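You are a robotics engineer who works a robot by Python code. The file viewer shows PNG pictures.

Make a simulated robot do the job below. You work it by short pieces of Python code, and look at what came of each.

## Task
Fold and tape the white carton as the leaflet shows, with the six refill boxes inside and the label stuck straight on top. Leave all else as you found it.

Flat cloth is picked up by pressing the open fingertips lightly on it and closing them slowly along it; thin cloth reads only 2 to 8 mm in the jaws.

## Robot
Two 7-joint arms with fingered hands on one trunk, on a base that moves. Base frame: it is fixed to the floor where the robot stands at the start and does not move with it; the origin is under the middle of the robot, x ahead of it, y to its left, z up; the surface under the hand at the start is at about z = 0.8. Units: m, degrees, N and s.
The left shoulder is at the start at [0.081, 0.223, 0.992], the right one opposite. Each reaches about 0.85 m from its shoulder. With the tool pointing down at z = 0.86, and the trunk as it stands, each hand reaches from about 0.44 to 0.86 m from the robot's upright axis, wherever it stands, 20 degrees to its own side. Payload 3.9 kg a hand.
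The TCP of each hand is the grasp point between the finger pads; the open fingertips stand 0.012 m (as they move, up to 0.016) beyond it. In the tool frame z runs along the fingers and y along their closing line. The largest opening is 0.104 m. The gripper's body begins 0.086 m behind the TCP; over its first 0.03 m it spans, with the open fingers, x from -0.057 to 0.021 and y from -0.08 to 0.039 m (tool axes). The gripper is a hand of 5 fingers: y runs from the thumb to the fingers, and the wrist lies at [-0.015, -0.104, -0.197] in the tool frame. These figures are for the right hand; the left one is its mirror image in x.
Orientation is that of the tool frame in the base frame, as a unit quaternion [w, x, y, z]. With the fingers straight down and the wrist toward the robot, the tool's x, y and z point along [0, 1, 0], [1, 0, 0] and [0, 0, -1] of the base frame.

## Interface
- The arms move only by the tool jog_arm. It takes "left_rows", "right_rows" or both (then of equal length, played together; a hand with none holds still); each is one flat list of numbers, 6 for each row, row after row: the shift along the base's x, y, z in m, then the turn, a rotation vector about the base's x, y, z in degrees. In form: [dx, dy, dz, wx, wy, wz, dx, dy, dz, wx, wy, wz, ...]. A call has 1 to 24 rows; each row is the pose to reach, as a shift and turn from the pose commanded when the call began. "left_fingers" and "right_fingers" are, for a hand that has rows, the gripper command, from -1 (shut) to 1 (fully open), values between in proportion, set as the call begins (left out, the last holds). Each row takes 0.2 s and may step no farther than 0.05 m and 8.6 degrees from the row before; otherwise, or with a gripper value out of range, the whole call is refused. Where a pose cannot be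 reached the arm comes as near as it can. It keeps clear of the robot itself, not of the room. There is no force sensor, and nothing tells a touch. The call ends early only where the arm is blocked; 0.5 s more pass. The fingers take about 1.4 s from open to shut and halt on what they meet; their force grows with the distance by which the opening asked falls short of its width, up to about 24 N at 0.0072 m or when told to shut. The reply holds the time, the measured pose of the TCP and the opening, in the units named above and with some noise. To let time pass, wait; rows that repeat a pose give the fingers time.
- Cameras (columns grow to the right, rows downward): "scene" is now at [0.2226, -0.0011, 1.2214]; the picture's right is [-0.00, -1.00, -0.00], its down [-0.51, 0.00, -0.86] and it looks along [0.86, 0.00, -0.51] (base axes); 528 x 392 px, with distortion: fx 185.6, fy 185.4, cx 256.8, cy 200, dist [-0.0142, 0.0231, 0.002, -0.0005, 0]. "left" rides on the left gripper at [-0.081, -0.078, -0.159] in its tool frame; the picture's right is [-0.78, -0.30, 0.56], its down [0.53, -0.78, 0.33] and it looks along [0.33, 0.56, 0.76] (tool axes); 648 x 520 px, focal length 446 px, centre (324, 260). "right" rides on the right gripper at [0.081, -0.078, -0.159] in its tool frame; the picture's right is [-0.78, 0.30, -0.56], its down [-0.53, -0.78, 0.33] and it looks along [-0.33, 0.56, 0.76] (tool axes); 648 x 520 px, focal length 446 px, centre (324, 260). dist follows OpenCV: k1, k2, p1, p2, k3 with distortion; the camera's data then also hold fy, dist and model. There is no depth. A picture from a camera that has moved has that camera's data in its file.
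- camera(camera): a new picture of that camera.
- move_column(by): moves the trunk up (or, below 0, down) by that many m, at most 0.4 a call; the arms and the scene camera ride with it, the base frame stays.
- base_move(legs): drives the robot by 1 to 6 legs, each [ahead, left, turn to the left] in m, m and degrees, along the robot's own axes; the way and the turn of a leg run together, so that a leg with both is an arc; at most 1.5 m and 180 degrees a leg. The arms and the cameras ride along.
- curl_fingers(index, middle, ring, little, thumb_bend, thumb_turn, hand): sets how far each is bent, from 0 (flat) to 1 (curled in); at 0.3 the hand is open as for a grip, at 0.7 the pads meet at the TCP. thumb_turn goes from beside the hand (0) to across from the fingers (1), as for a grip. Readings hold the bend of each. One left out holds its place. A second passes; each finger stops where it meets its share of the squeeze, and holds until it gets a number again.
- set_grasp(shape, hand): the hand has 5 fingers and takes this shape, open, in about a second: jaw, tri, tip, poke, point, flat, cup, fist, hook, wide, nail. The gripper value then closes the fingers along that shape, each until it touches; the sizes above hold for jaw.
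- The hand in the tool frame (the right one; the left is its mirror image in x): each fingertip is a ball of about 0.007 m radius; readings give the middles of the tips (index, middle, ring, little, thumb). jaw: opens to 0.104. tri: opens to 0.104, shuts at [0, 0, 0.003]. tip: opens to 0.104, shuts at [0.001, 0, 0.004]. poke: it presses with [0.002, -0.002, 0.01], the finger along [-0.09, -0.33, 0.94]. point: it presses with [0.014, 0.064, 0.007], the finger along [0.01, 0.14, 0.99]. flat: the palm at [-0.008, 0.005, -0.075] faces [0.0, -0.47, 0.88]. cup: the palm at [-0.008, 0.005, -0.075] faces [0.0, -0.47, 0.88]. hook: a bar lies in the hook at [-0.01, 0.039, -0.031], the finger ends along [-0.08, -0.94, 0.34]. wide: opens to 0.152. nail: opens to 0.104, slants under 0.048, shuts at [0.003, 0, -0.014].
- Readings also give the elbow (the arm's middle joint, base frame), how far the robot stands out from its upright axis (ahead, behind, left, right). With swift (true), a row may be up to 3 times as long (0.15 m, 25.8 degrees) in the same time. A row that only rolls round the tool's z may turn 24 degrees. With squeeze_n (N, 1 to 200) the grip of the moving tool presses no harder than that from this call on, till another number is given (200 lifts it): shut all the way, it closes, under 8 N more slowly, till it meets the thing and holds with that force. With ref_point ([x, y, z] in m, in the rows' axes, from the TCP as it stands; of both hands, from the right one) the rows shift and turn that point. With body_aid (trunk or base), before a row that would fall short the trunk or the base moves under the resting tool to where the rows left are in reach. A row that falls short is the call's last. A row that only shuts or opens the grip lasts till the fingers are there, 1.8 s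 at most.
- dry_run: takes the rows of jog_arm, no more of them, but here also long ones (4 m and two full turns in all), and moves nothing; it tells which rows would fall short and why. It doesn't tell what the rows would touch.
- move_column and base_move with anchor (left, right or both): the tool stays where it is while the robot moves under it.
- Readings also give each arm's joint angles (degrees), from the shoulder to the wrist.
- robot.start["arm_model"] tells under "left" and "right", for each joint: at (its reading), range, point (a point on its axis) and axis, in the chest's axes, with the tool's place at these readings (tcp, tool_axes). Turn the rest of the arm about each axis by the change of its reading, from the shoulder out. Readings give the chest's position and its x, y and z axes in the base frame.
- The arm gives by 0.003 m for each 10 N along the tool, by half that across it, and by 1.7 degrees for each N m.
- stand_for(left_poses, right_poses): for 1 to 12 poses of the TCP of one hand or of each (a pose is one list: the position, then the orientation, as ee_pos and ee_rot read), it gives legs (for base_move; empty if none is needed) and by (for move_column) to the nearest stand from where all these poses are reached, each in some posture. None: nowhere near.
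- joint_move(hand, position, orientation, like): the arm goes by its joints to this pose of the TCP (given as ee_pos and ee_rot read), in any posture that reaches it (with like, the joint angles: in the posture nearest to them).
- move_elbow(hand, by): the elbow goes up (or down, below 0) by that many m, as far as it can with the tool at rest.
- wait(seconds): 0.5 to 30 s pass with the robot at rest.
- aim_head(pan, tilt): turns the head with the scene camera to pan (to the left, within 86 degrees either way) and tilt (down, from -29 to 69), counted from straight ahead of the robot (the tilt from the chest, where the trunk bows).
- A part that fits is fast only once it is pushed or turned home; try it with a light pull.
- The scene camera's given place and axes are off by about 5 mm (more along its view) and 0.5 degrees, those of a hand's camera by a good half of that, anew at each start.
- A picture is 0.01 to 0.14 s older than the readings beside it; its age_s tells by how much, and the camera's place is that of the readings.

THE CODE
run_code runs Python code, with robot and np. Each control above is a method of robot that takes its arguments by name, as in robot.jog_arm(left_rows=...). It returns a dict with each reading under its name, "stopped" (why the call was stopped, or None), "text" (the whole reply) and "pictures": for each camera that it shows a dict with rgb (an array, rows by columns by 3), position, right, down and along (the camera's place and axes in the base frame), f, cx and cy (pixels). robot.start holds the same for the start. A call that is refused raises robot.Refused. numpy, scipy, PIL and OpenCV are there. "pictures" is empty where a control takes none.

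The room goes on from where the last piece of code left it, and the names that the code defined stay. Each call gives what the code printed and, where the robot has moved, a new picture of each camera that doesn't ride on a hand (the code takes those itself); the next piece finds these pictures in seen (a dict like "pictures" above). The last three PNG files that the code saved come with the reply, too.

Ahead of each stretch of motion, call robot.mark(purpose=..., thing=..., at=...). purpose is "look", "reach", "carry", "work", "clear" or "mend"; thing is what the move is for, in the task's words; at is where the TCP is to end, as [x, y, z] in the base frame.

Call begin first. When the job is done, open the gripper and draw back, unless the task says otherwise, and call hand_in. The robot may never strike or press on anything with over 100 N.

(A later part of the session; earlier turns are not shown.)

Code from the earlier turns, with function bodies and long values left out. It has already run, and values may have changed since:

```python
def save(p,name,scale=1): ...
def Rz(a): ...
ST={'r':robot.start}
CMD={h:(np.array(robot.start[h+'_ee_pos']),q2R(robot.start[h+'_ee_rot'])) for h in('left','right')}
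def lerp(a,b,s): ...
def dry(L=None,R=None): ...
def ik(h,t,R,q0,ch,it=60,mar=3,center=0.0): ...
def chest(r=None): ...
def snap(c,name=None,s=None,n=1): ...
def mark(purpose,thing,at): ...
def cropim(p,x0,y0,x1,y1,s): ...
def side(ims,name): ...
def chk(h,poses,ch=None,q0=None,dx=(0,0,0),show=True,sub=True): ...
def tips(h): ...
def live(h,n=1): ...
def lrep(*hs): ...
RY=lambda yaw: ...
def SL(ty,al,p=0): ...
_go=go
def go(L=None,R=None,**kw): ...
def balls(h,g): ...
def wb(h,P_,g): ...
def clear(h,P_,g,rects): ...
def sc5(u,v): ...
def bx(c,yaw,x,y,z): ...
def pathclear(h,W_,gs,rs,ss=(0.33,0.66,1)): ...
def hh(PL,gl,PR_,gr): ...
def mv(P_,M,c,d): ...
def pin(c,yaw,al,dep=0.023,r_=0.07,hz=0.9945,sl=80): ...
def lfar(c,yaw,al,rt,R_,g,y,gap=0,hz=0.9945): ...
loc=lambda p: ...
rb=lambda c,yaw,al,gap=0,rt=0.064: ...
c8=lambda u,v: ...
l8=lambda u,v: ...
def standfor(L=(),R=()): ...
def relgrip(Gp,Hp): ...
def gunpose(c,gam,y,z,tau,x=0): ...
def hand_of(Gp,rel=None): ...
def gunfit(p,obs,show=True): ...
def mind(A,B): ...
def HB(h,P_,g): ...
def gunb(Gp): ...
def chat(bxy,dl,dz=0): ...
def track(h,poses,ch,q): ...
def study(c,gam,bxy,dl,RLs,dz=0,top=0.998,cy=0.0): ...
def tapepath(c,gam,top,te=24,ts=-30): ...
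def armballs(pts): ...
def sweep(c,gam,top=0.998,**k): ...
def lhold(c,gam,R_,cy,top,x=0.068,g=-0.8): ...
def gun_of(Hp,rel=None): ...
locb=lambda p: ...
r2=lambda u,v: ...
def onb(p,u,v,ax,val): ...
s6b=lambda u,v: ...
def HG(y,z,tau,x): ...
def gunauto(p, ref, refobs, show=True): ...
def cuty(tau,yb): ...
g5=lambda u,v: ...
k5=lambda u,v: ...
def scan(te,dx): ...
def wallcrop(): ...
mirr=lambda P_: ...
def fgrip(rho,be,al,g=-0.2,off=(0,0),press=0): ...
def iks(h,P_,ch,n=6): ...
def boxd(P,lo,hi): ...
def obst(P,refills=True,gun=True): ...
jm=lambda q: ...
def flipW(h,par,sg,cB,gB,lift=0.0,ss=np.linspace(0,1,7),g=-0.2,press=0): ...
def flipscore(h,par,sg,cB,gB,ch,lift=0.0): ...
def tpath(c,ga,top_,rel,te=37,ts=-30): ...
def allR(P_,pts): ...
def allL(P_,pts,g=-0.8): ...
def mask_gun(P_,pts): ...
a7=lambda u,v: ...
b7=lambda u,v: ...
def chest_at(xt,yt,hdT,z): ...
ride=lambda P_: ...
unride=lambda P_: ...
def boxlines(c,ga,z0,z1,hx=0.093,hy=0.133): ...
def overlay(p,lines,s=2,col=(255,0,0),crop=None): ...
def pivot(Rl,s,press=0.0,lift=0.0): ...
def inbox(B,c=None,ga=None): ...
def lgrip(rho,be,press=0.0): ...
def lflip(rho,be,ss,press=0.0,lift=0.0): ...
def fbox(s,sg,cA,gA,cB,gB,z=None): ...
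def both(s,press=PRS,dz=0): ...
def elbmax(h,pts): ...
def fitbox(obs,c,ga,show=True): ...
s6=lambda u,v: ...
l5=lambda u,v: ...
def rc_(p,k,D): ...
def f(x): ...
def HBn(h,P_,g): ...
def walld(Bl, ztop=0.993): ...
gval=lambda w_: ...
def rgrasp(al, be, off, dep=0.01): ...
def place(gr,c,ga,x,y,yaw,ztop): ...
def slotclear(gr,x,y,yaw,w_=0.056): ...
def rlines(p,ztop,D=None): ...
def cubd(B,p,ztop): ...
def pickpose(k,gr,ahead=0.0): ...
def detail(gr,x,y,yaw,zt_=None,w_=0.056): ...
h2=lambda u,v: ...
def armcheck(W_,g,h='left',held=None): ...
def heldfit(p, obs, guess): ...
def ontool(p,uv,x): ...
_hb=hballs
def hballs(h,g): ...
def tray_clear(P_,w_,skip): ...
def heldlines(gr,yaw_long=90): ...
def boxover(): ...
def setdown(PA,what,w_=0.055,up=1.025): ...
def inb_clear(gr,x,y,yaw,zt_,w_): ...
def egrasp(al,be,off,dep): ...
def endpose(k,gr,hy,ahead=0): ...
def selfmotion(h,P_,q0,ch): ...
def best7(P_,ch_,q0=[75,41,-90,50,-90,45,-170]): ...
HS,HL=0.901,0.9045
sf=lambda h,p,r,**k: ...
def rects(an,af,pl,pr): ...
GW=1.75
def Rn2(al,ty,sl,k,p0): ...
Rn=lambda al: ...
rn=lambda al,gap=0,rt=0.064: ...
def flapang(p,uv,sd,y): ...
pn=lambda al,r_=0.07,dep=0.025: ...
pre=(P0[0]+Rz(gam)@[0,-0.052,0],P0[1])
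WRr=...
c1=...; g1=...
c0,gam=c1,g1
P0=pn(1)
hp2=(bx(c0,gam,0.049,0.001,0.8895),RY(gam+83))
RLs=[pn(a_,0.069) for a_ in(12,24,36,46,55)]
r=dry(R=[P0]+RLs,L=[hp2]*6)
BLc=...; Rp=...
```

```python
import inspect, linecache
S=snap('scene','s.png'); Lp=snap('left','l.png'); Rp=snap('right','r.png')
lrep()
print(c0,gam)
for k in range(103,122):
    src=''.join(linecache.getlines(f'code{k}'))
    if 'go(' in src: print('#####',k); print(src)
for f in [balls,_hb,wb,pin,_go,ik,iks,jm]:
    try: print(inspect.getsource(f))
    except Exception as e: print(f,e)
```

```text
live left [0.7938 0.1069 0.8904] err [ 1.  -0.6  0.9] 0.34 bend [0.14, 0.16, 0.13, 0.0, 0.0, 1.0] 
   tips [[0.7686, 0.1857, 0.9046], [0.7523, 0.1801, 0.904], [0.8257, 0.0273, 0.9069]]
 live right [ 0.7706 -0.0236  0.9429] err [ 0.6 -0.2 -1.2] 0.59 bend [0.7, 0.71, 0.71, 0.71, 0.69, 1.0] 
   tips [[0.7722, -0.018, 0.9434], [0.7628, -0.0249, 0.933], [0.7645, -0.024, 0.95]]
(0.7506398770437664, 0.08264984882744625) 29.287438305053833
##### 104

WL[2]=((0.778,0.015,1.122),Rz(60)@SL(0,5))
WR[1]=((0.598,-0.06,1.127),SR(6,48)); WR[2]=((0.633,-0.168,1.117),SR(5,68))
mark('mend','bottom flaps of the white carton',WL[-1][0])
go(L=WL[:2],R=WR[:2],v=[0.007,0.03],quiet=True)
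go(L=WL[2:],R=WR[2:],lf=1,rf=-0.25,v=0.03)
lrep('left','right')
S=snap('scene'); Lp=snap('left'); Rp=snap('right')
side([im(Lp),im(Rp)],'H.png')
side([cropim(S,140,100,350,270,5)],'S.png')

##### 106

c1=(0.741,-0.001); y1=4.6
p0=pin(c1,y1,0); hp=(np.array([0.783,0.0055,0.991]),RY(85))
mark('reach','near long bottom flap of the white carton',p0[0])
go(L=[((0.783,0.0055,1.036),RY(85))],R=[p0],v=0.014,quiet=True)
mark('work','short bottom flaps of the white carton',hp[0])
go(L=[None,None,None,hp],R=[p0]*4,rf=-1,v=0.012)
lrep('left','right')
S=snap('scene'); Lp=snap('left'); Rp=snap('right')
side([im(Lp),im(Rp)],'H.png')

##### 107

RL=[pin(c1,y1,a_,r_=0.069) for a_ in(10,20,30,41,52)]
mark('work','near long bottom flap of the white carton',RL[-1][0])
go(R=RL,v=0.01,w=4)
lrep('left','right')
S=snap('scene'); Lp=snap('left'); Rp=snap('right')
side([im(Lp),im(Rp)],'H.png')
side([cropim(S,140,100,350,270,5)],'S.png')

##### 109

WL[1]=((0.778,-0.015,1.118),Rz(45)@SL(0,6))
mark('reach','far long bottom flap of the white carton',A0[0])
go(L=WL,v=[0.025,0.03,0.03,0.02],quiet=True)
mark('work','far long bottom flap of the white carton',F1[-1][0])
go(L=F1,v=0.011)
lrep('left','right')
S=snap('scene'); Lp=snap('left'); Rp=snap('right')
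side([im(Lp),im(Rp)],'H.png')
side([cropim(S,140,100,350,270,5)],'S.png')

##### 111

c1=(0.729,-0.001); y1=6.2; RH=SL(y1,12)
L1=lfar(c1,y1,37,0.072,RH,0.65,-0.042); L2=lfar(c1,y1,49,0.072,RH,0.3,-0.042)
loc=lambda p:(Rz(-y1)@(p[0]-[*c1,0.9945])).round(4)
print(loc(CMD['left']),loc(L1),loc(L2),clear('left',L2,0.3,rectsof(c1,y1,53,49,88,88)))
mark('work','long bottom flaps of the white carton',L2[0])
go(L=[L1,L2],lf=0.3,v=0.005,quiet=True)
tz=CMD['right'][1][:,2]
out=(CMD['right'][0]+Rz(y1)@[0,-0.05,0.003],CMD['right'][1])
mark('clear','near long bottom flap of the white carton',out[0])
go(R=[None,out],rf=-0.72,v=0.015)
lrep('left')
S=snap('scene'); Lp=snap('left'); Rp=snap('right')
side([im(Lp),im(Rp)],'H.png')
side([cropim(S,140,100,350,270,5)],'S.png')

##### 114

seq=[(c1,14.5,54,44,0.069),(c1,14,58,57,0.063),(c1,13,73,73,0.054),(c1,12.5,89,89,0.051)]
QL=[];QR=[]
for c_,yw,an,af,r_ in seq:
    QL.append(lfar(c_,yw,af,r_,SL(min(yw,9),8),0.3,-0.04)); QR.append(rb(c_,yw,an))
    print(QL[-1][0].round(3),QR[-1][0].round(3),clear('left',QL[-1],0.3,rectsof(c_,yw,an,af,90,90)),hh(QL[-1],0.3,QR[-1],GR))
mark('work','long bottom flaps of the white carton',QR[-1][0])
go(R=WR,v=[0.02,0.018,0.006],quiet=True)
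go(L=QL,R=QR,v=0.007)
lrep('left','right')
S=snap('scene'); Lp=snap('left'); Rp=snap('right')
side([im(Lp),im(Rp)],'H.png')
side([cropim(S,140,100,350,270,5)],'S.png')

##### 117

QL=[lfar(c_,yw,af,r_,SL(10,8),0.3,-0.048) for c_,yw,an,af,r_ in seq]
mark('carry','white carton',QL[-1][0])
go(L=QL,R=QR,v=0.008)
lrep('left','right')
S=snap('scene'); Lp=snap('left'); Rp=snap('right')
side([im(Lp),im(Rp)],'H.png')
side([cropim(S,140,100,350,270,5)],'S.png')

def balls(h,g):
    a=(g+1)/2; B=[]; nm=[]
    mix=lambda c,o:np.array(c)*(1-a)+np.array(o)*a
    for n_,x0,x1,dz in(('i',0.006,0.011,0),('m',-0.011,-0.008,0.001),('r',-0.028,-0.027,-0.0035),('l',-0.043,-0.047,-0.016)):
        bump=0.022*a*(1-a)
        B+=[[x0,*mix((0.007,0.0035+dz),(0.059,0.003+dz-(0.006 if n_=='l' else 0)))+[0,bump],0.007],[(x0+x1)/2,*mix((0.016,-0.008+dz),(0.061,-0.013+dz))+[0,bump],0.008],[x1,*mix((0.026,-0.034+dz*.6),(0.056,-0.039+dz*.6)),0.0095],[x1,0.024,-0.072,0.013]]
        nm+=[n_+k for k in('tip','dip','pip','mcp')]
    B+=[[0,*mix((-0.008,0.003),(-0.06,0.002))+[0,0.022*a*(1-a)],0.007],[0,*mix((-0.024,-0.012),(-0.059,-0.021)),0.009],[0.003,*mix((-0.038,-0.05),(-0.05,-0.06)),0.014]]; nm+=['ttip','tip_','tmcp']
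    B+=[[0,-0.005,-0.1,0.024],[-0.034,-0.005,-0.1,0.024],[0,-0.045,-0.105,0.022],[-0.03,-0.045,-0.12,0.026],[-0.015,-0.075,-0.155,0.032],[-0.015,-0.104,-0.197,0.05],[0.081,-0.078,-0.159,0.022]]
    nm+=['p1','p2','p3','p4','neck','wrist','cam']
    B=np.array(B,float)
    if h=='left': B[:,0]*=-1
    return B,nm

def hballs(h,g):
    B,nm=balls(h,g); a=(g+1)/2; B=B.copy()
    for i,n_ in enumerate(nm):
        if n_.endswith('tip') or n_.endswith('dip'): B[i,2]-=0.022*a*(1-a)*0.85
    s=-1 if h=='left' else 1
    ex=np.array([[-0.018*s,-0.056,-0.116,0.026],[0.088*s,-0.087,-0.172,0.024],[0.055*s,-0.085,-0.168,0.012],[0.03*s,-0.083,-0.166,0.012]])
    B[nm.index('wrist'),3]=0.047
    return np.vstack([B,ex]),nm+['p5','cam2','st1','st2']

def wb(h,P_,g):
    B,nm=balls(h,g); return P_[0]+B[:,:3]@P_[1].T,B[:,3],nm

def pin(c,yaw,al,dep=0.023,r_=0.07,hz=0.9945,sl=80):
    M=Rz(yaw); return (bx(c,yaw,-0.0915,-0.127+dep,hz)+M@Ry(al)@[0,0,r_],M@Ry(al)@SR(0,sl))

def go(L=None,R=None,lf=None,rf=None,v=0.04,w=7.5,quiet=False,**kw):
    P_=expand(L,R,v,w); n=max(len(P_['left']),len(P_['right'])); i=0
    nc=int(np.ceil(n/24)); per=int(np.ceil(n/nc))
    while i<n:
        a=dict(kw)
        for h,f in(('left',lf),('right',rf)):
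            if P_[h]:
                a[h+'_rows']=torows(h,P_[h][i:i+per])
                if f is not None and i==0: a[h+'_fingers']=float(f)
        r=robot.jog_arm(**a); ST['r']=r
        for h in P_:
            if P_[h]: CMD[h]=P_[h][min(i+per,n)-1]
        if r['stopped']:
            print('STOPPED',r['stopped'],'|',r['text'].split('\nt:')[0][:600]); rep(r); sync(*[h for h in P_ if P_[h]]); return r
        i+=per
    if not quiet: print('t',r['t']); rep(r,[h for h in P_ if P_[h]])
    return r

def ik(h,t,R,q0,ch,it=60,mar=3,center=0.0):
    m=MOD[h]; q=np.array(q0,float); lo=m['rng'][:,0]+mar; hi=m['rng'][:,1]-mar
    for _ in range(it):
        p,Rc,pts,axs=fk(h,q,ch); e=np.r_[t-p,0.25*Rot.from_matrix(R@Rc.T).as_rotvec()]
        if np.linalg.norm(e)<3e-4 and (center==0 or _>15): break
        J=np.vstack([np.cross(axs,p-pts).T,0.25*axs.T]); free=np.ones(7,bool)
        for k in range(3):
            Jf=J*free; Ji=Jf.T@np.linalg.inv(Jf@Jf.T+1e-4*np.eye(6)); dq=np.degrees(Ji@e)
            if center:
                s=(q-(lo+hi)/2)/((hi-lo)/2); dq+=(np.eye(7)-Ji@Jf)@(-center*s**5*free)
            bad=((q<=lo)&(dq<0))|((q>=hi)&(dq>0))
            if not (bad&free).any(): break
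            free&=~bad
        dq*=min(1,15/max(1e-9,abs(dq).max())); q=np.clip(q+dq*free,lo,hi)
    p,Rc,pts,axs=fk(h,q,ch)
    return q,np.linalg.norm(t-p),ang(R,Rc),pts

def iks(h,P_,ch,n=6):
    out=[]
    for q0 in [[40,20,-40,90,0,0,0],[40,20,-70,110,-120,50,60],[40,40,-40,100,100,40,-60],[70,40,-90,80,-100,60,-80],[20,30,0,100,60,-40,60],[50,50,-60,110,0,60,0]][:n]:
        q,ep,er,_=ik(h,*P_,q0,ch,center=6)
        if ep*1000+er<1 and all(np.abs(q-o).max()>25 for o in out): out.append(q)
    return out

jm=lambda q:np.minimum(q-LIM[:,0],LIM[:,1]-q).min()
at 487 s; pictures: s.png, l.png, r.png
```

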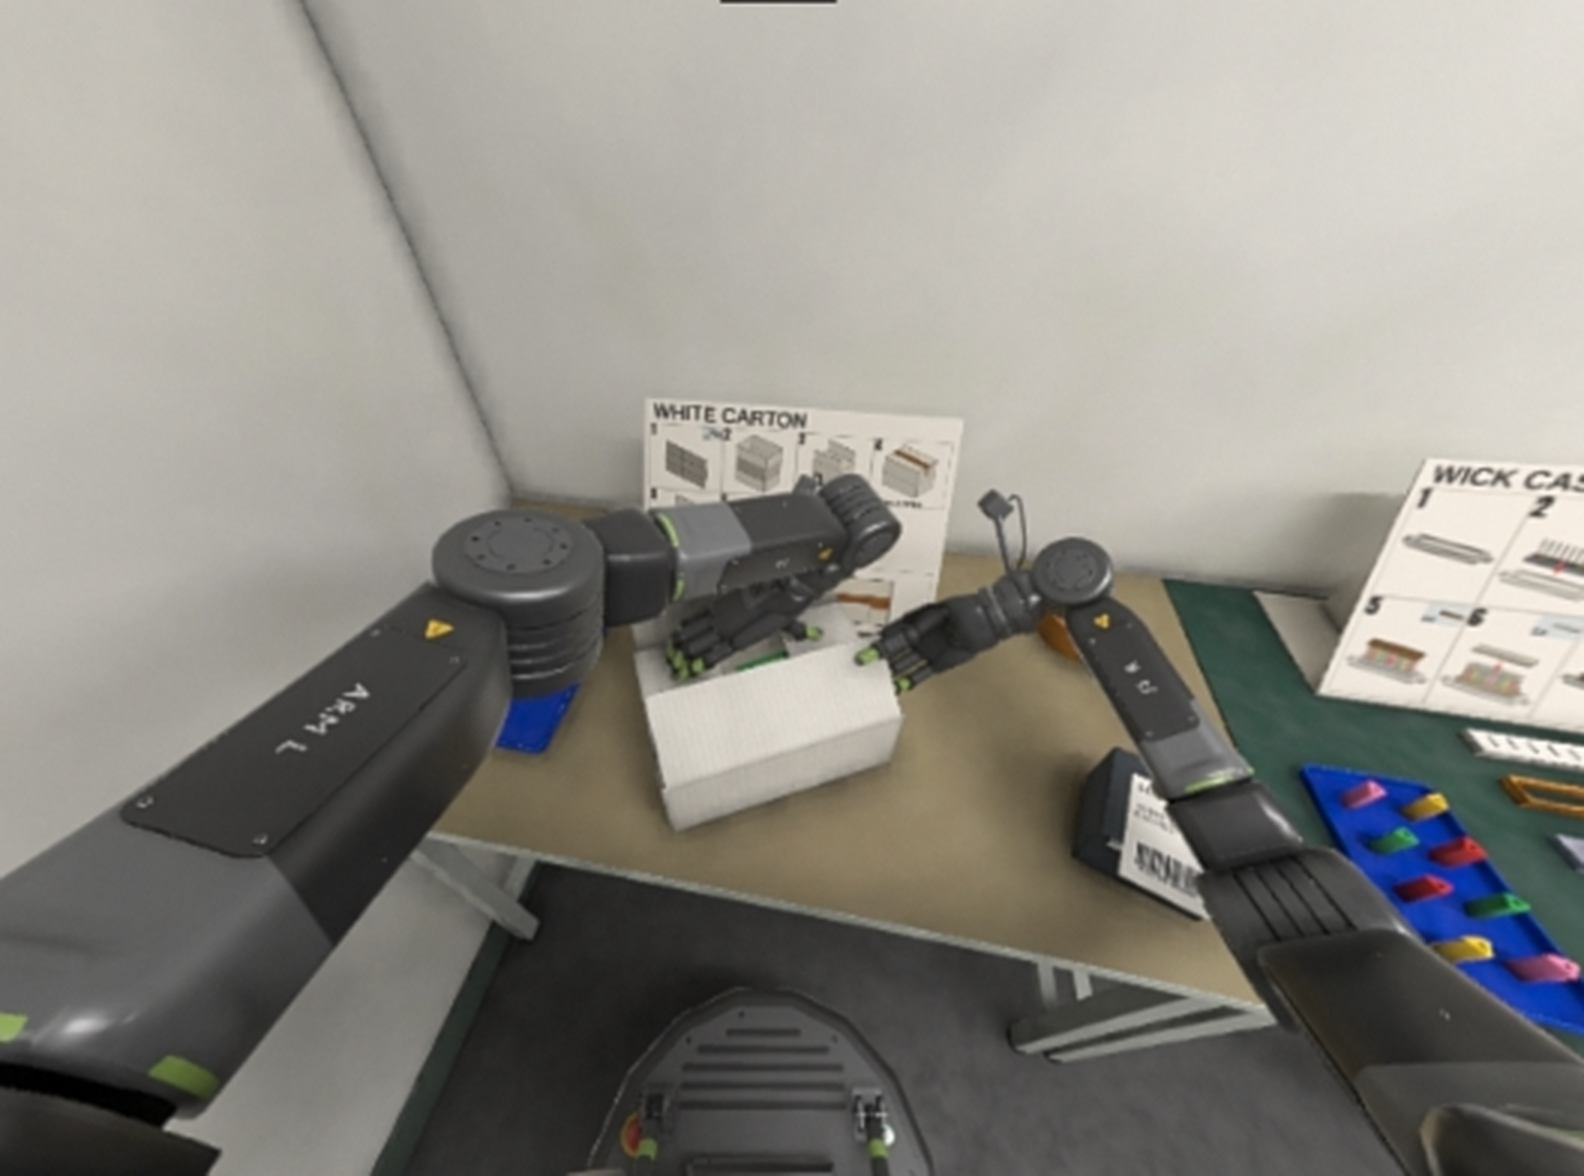

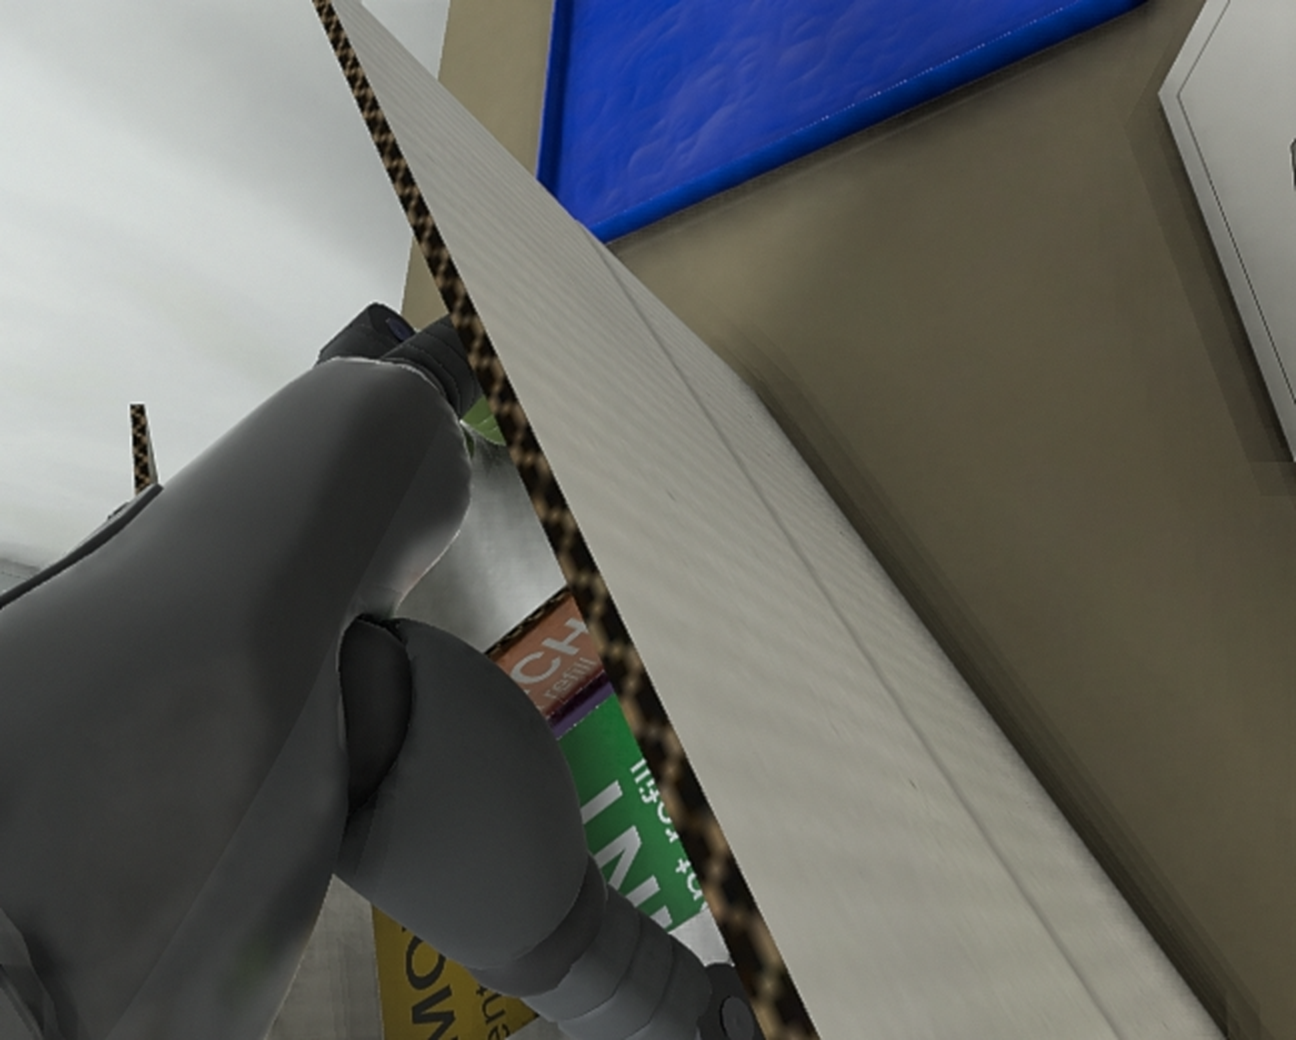

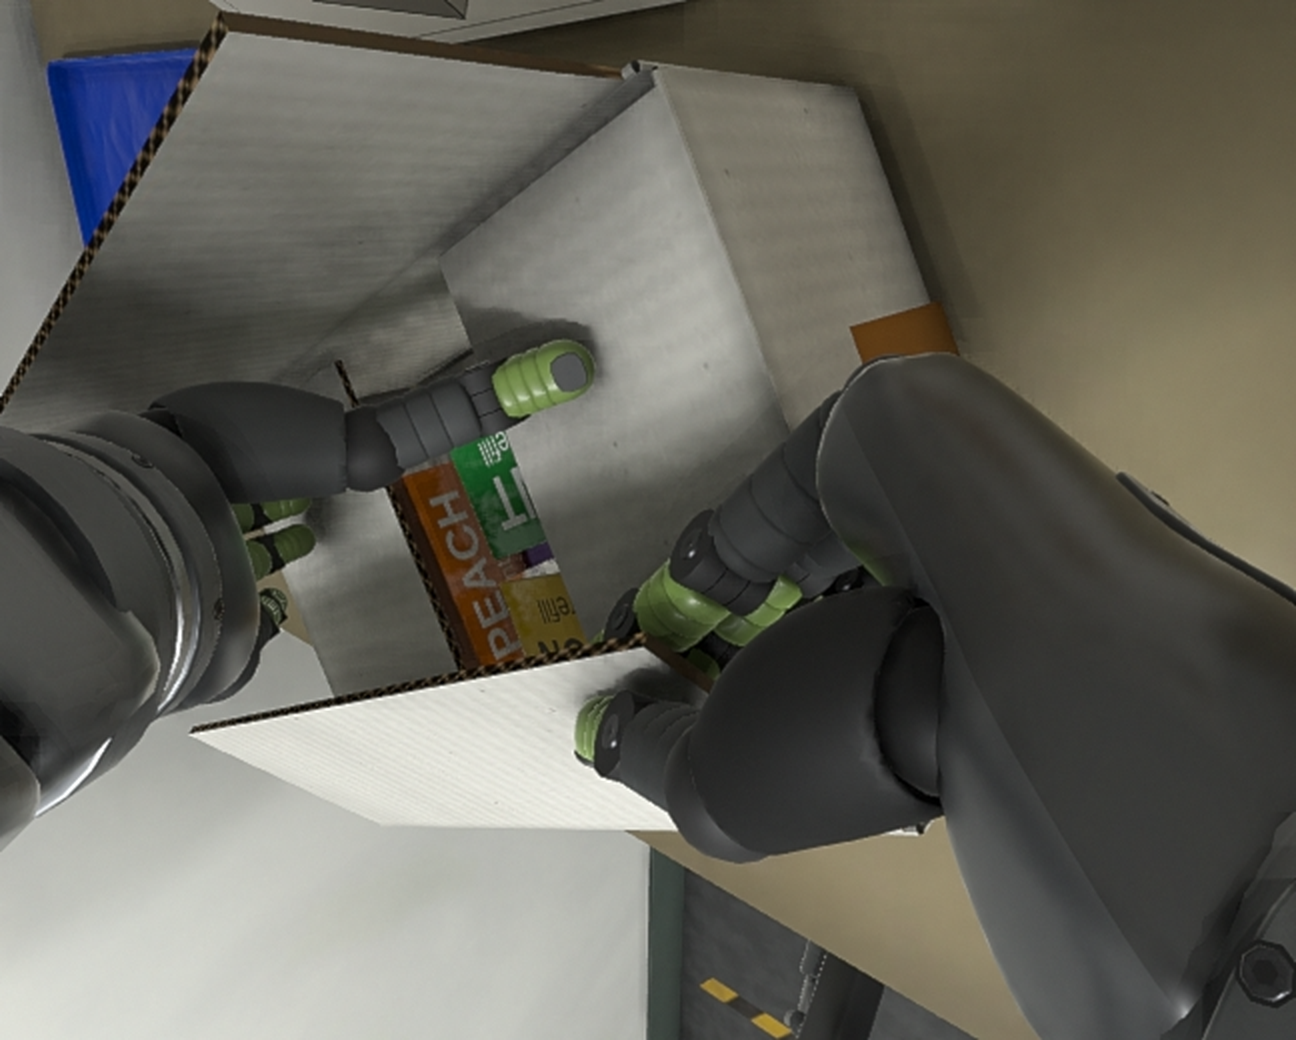

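```python
GL=0.45; TY=-0.055
RH=SL(gam,10,2)
A0=lfar(c0,gam,-3,0.077,RH,GL,TY,gap=0.007,hz=HL)
WL=[(CMD['left'][0]+Rz(gam)@[-0.012,0,0.075],RY(gam+80)),
    (bx(c0,gam,0.035,-0.01,1.03),Rz(gam+50)@SL(0,5)),
    (A0[0]+Rz(gam)@[0.002,0,0.036],Rz(8)@RH),A0]
rs=rects(55,-3,88,88)
pathclear('left',WL,[1,0.9,0.5,GL,GL],rs)
for P_ in WL: print(hh(P_,GL,CMD['right'],-1), P_[0].round(3))
F1=[lfar(c0,gam,a_,r_,RH,GL,TY,hz=HL) for a_,r_ in((0,0.077),(14,0.077),(28,0.075),(42,0.071),(52,0.066),(56,0.0625))]
for P_,a_ in zip(F1,(0,14,28,42,52,56)):
    p,r,nm=wb('left',P_,GL)
    print(a_,locb(P_[0],c0,gam) if False else (Rz(-gam)@(P_[0]-[*c0,0])).round(4),clear('left',P_,GL,rects(55,a_,88,88)),hh(P_,GL,CMD['right'],-1))
chk('left',WL+F1)
dry(L=WL+F1)
print(chest(), ST['r']['left_joint angles'])
```

```text
l 0 0.33 near:16(lpip) far:19(ipip) sl:-2(mtip) sr:-0(ttip)
l 0 0.66 near:19(ltip) far:24(ipip) sl:22(mtip) sr:24(ttip)
l 0 1 near:28(ltip) far:29(ipip) sl:47(mtip) sr:49(ttip)
l 1 0.33 near:38(ttip) far:24(idip) sl:67(mtip) sr:70(ttip)
l 1 0.66 near:48(ttip) far:23(itip) sl:87(mtip) sr:90(ttip)
l 1 1 near:64(ttip) far:32(itip) sl:109(mtip) sr:111(ttip)
l 2 0.33 near:63(ttip) far:21(itip) sl:109(rtip) sr:108(ttip)
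l 2 0.66 near:63(ttip) far:14(mtip) sl:110(rtip) sr:105(ttip)
l 2 1 near:64(ttip) far:17(rtip) sl:118(rtip) sr:101(ttip)
l 3 0.33 near:55(ttip) far:9(rtip) sl:109(rtip) sr:89(ttip)
l 3 0.66 near:46(ttip) far:7(rtip) sl:100(rtip) sr:77(ttip)
l 3 1 near:38(ttip) far:7(ltip) sl:92(rtip) sr:65(ttip)
hands 65 (ttip,itip) [0.782 0.102 0.964]
hands 88 (ttip,ttip) [0.786 0.091 1.03 ]
hands 84 (ttip,itip) [0.835 0.075 1.021]
hands 63 (ttip,itip) [0.833 0.074 0.985]
0 [ 0.0558 -0.0481  0.9863] near:29(ttip) far:0(ltip) sl:91(rtip) sr:66(ttip) hands 57 (ttip,itip)
14 [ 0.0371 -0.0481  0.9863] near:17(ttip) far:0(mtip) sl:90(rtip) sr:65(mtip) hands 49 (ttip,itip)
28 [ 0.0205 -0.0481  0.9804] near:10(ttip) far:-0(mtip) sl:85(rtip) sr:59(mtip) hands 42 (ttip,ttip)
42 [ 0.0073 -0.0481  0.9695] near:7(ttip) far:-0(mtip) sl:77(ltip) sr:48(mtip) hands 37 (ttip,ttip)
52 [ 0.0017 -0.0481  0.9591] near:2(ttip) far:0(mtip) sl:68(ltip) sr:38(mtip) hands 36 (ttip,ttip)
56 [ 0.0013 -0.0481  0.954 ] near:-2(ttip) far:-0(mtip) sl:64(ltip) sr:33(mtip) hands 36 (ttip,ttip)
l 0 [  97   -8 -115   58  -82  107  -19] err 0mm 0.0deg elbow [0.61 0.21 1.25] wrist [ 0.8  -0.    1.16]
l 1 [ 111   -2 -116   80  -89   97  -32] err 0mm 0.0deg elbow [0.59 0.24 1.33] wrist [ 0.73 -0.01  1.23]
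l 2 [ 105    9 -111   91 -116   78  -61] err 0mm 0.0deg elbow [0.59 0.31 1.3 ] wrist [0.72 0.05 1.21]
l 3 [ 100   12 -111   93 -123   73  -65] err 0mm 0.0deg elbow [0.59 0.32 1.27] wrist [0.71 0.06 1.17]
l 4 [ 100   12 -110   95 -124   75  -64] err 0mm 0.0deg elbow [0.59 0.32 1.27] wrist [0.7  0.06 1.17]
l 5 [ 100   11 -110   98 -124   77  -61] err 0mm 0.0deg elbow [0.59 0.32 1.27] wrist [0.69 0.05 1.17]
l 6 [ 100   10 -110  101 -125   78  -58] err 0mm 0.0deg elbow [0.59 0.31 1.27] wrist [0.67 0.04 1.17]
l 7 [  99    9 -111  102 -126   79  -55] err 0mm 0.0deg elbow [0.59 0.31 1.27] wrist [0.66 0.03 1.16]
l 8 [  98    8 -112  102 -127   79  -53] err 0mm 0.0deg elbow [0.6  0.3  1.26] wrist [0.65 0.03 1.15]
l 9 [  98    8 -113  102 -127   79  -53] err 0mm 0.0deg elbow [0.6  0.3  1.26] wrist [0.65 0.03 1.14]
every row is in reach
left fingertips at the last pose, as now bent (base frame): [[0.833, -0.175, 0.972], [0.831, -0.159, 0.968], [0.827, -0.142, 0.969], [0.817, -0.122, 0.986], [0.669, -0.205, 0.968]]
(array([ 0.2824, -0.0074,  1.2229]), array([[ 0.985 , -0.1721,  0.0129],
       [ 0.1721,  0.9851,  0.0005],
       [-0.0128,  0.0017,  0.9999]])) [80.6, -8.8, -101.4, 47.5, -103.9, 111.1, -21.2]
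at 487 s; pictures: scene
```

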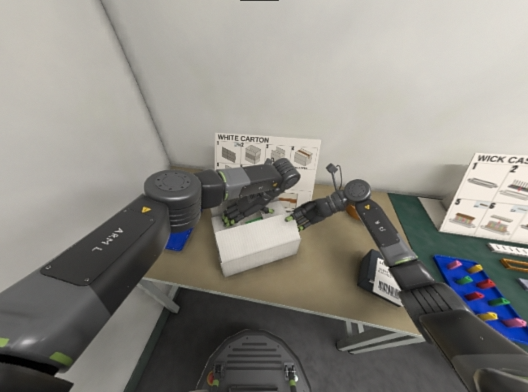

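```python
WL[1]=(WL[1][0]+[0,0,0.002],WL[1][1]); WL[2]=(WL[2][0]+[0,0,0.004],WL[2][1])
mark('reach','far long top flap of the white carton',A0[0])
go(L=WL,lf=0.02,v=[0.025,0.03,0.03,0.016])
lrep()
print(np.array(ST['r']['left_fingertips']))
t,R=live('left'); print((((t+np.array(ST['r']['left_fingertips'])@R.T)-[*c0,0])@Rz(gam)).round(4))
S=snap('scene'); Lp=snap('left'); Rp=snap('right')
BL=boxlines(c0,gam,0.8,HL)
side([overlay(Lp,BL,1),overlay(Rp,BL,1)],'H.png'); save(Rp,'r.png',2)
side([cropim(S,170,140,350,290,6)],'S.png')
```

```text
t 491.8
 left: pos [0.8321 0.073  0.9859] err [-0.8 -0.7  0.6]mm 0.4deg w=0.0776 q=[98.6, 12.4, -108.1, 94.1, -124.6, 75.0, -65.5]
 live left [0.8307 0.0748 0.986 ] err [-2.2  1.1  0.7] 0.53 bend [0.4, 0.4, 0.4, 0.4, 0.41, 0.99] 
   tips [[0.8737, 0.0924, 0.9845], [0.8656, 0.1086, 0.981], [0.7897, 0.0517, 0.9821]]
 live right [ 0.7722 -0.0242  0.9438] err [ 2.1 -0.7 -0.3] 0.87 bend [0.7, 0.71, 0.71, 0.71, 0.68, 1.0] 
   tips [[0.7758, -0.0162, 0.9466], [0.7639, -0.0266, 0.9329], [0.766, -0.0246, 0.9508]]
[[-0.0054  0.046   0.0037]
 [ 0.013   0.0469  0.004 ]
 [ 0.0275  0.0462  0.0005]
 [ 0.0427  0.0487 -0.015 ]
 [ 0.0007 -0.0472  0.0026]]
[[ 0.1121 -0.0517  0.9845]
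 [ 0.113  -0.0336  0.981 ]
 [ 0.1122 -0.0188  0.9818]
 [ 0.1142 -0.001   0.9945]
 [ 0.0189 -0.0461  0.9821]]
at 492 s; pictures: scene, H.png, r.png, S.png
```

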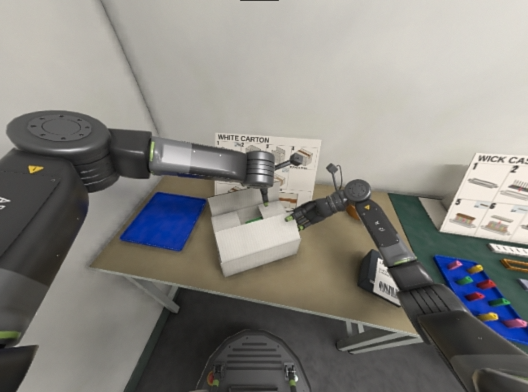

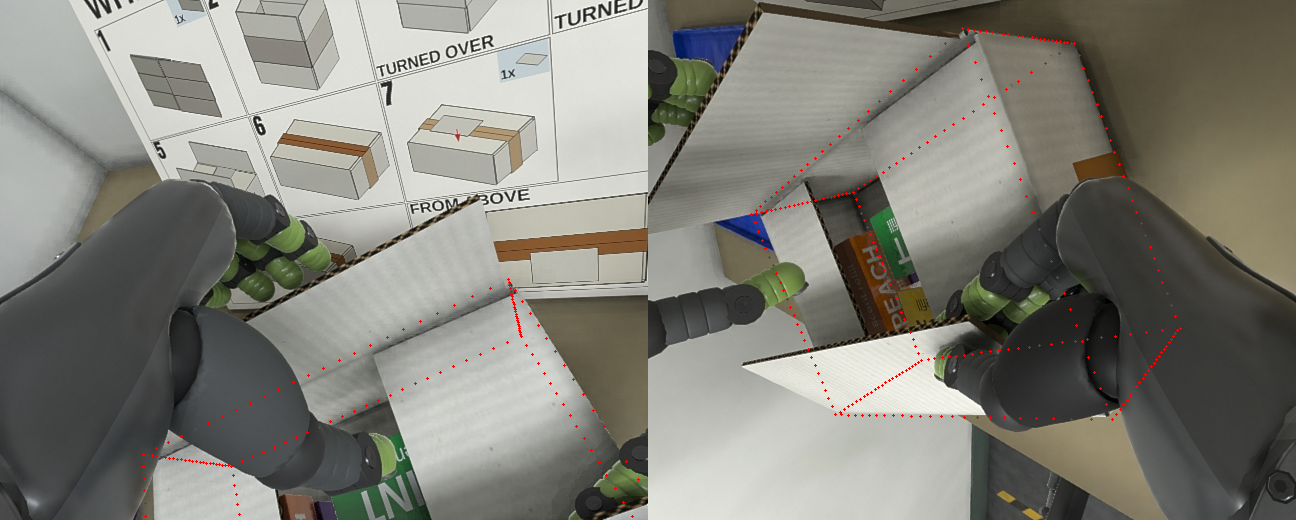

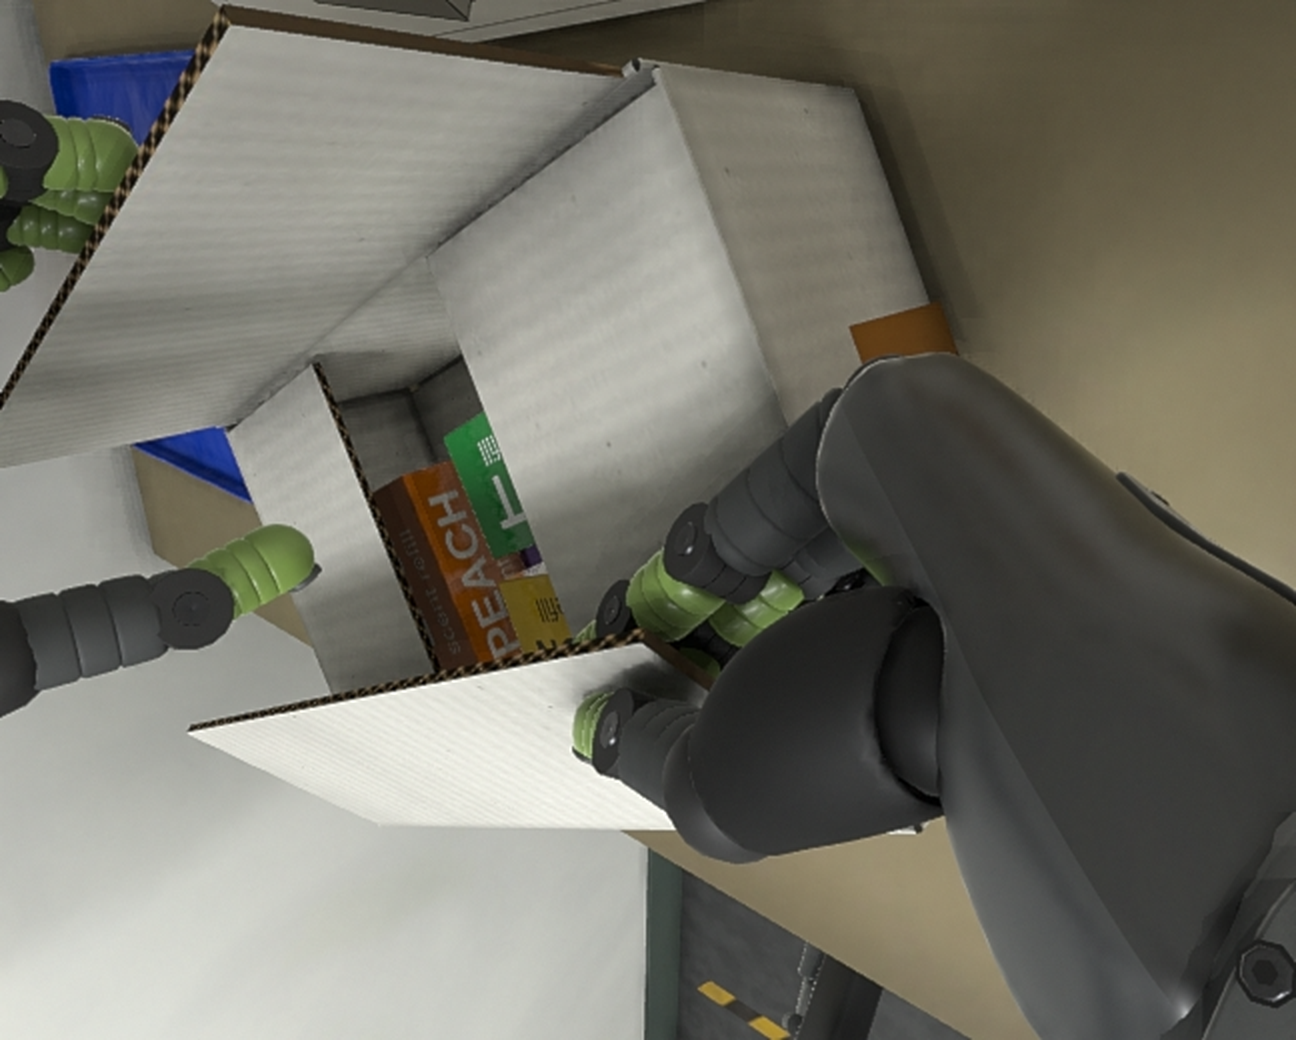

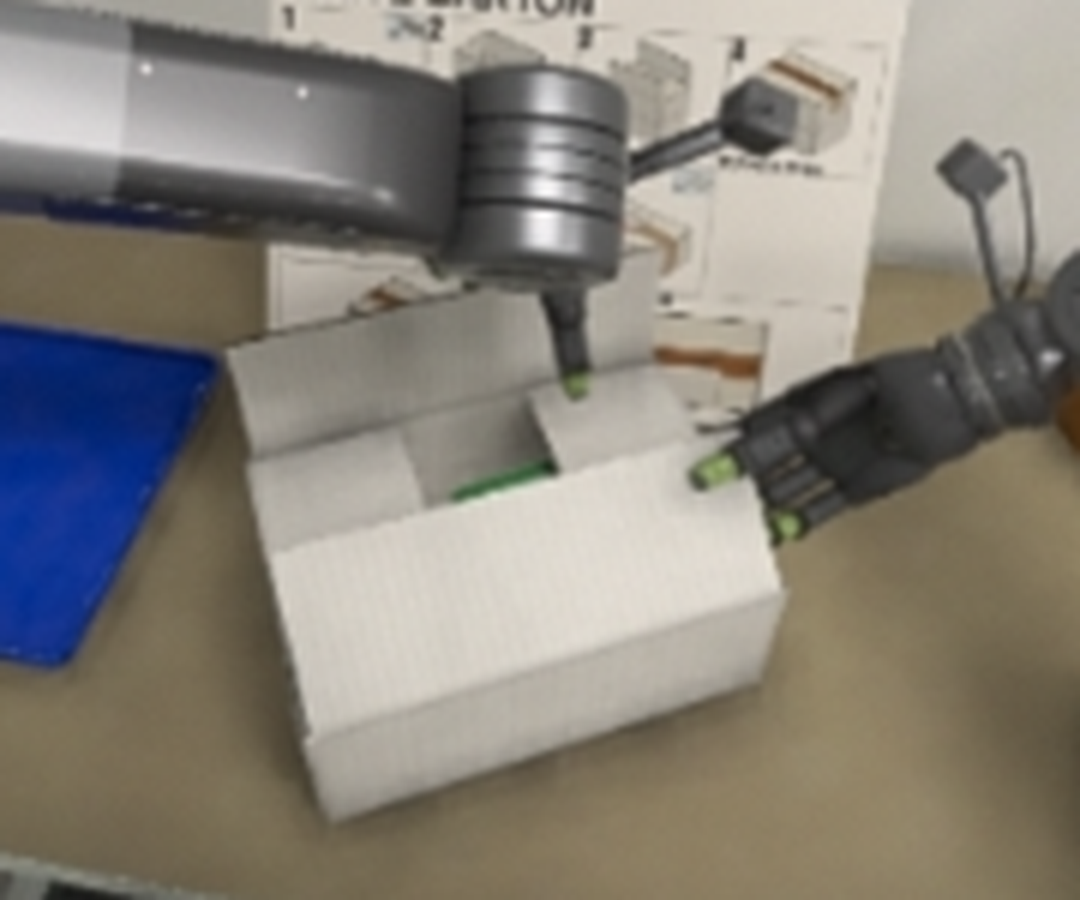

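```python
mark('work','far long top flap of the white carton',F1[-1][0])
go(L=F1,v=0.011)
lrep()
def btips(h):
    t,R=live(h); print(h,(((t+np.array(ST['r'][h+'_fingertips'])@R.T)-[*c0,0])@Rz(gam)).round(4).tolist())
btips('left'); btips('right')
S=snap('scene'); Lp=snap('left'); Rp=snap('right')
BL=boxlines(c0,gam,0.8,HL)
side([overlay(Lp,BL,2)],'l.png'); side([overlay(Rp,BL,2)],'r.png')
side([overlay(S,BL,6,crop=(170,140,350,290))],'S.png')
```

```text
t 494.5
 left: pos [0.7772 0.0419 0.9591] err [1.9 0.5 5.1]mm 0.9deg w=0.0748 q=[96.4, 8.9, -110.0, 103.0, -129.2, 81.6, -53.6]
 live left [0.7771 0.0413 0.9573] err [ 1.8 -0.1  3.3] 0.73 bend [0.42, 0.4, 0.41, 0.4, 0.41, 0.99] 
   tips [[0.8189, 0.0579, 0.9555], [0.8121, 0.0734, 0.9532], [0.7362, 0.0181, 0.9524]]
 live right [ 0.7721 -0.0242  0.9436] err [ 2.1 -0.7 -0.5] 0.97 bend [0.7, 0.71, 0.71, 0.71, 0.68, 1.0] 
   tips [[0.7749, -0.0166, 0.9465], [0.7639, -0.0266, 0.9328], [0.7659, -0.0246, 0.9506]]
left [[0.0474, -0.0549, 0.9555], [0.0491, -0.0382, 0.9532], [0.0482, -0.0219, 0.9549], [0.0507, -0.004, 0.9668], [-0.0442, -0.0492, 0.9524]]
right [[-0.0273, -0.0984, 0.9465], [-0.0419, -0.1017, 0.9328], [-0.0541, -0.1071, 0.9251], [-0.0651, -0.123, 0.9169], [-0.0392, -0.101, 0.9506]]
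at 494 s; pictures: scene, l.png, r.png, S.png
```

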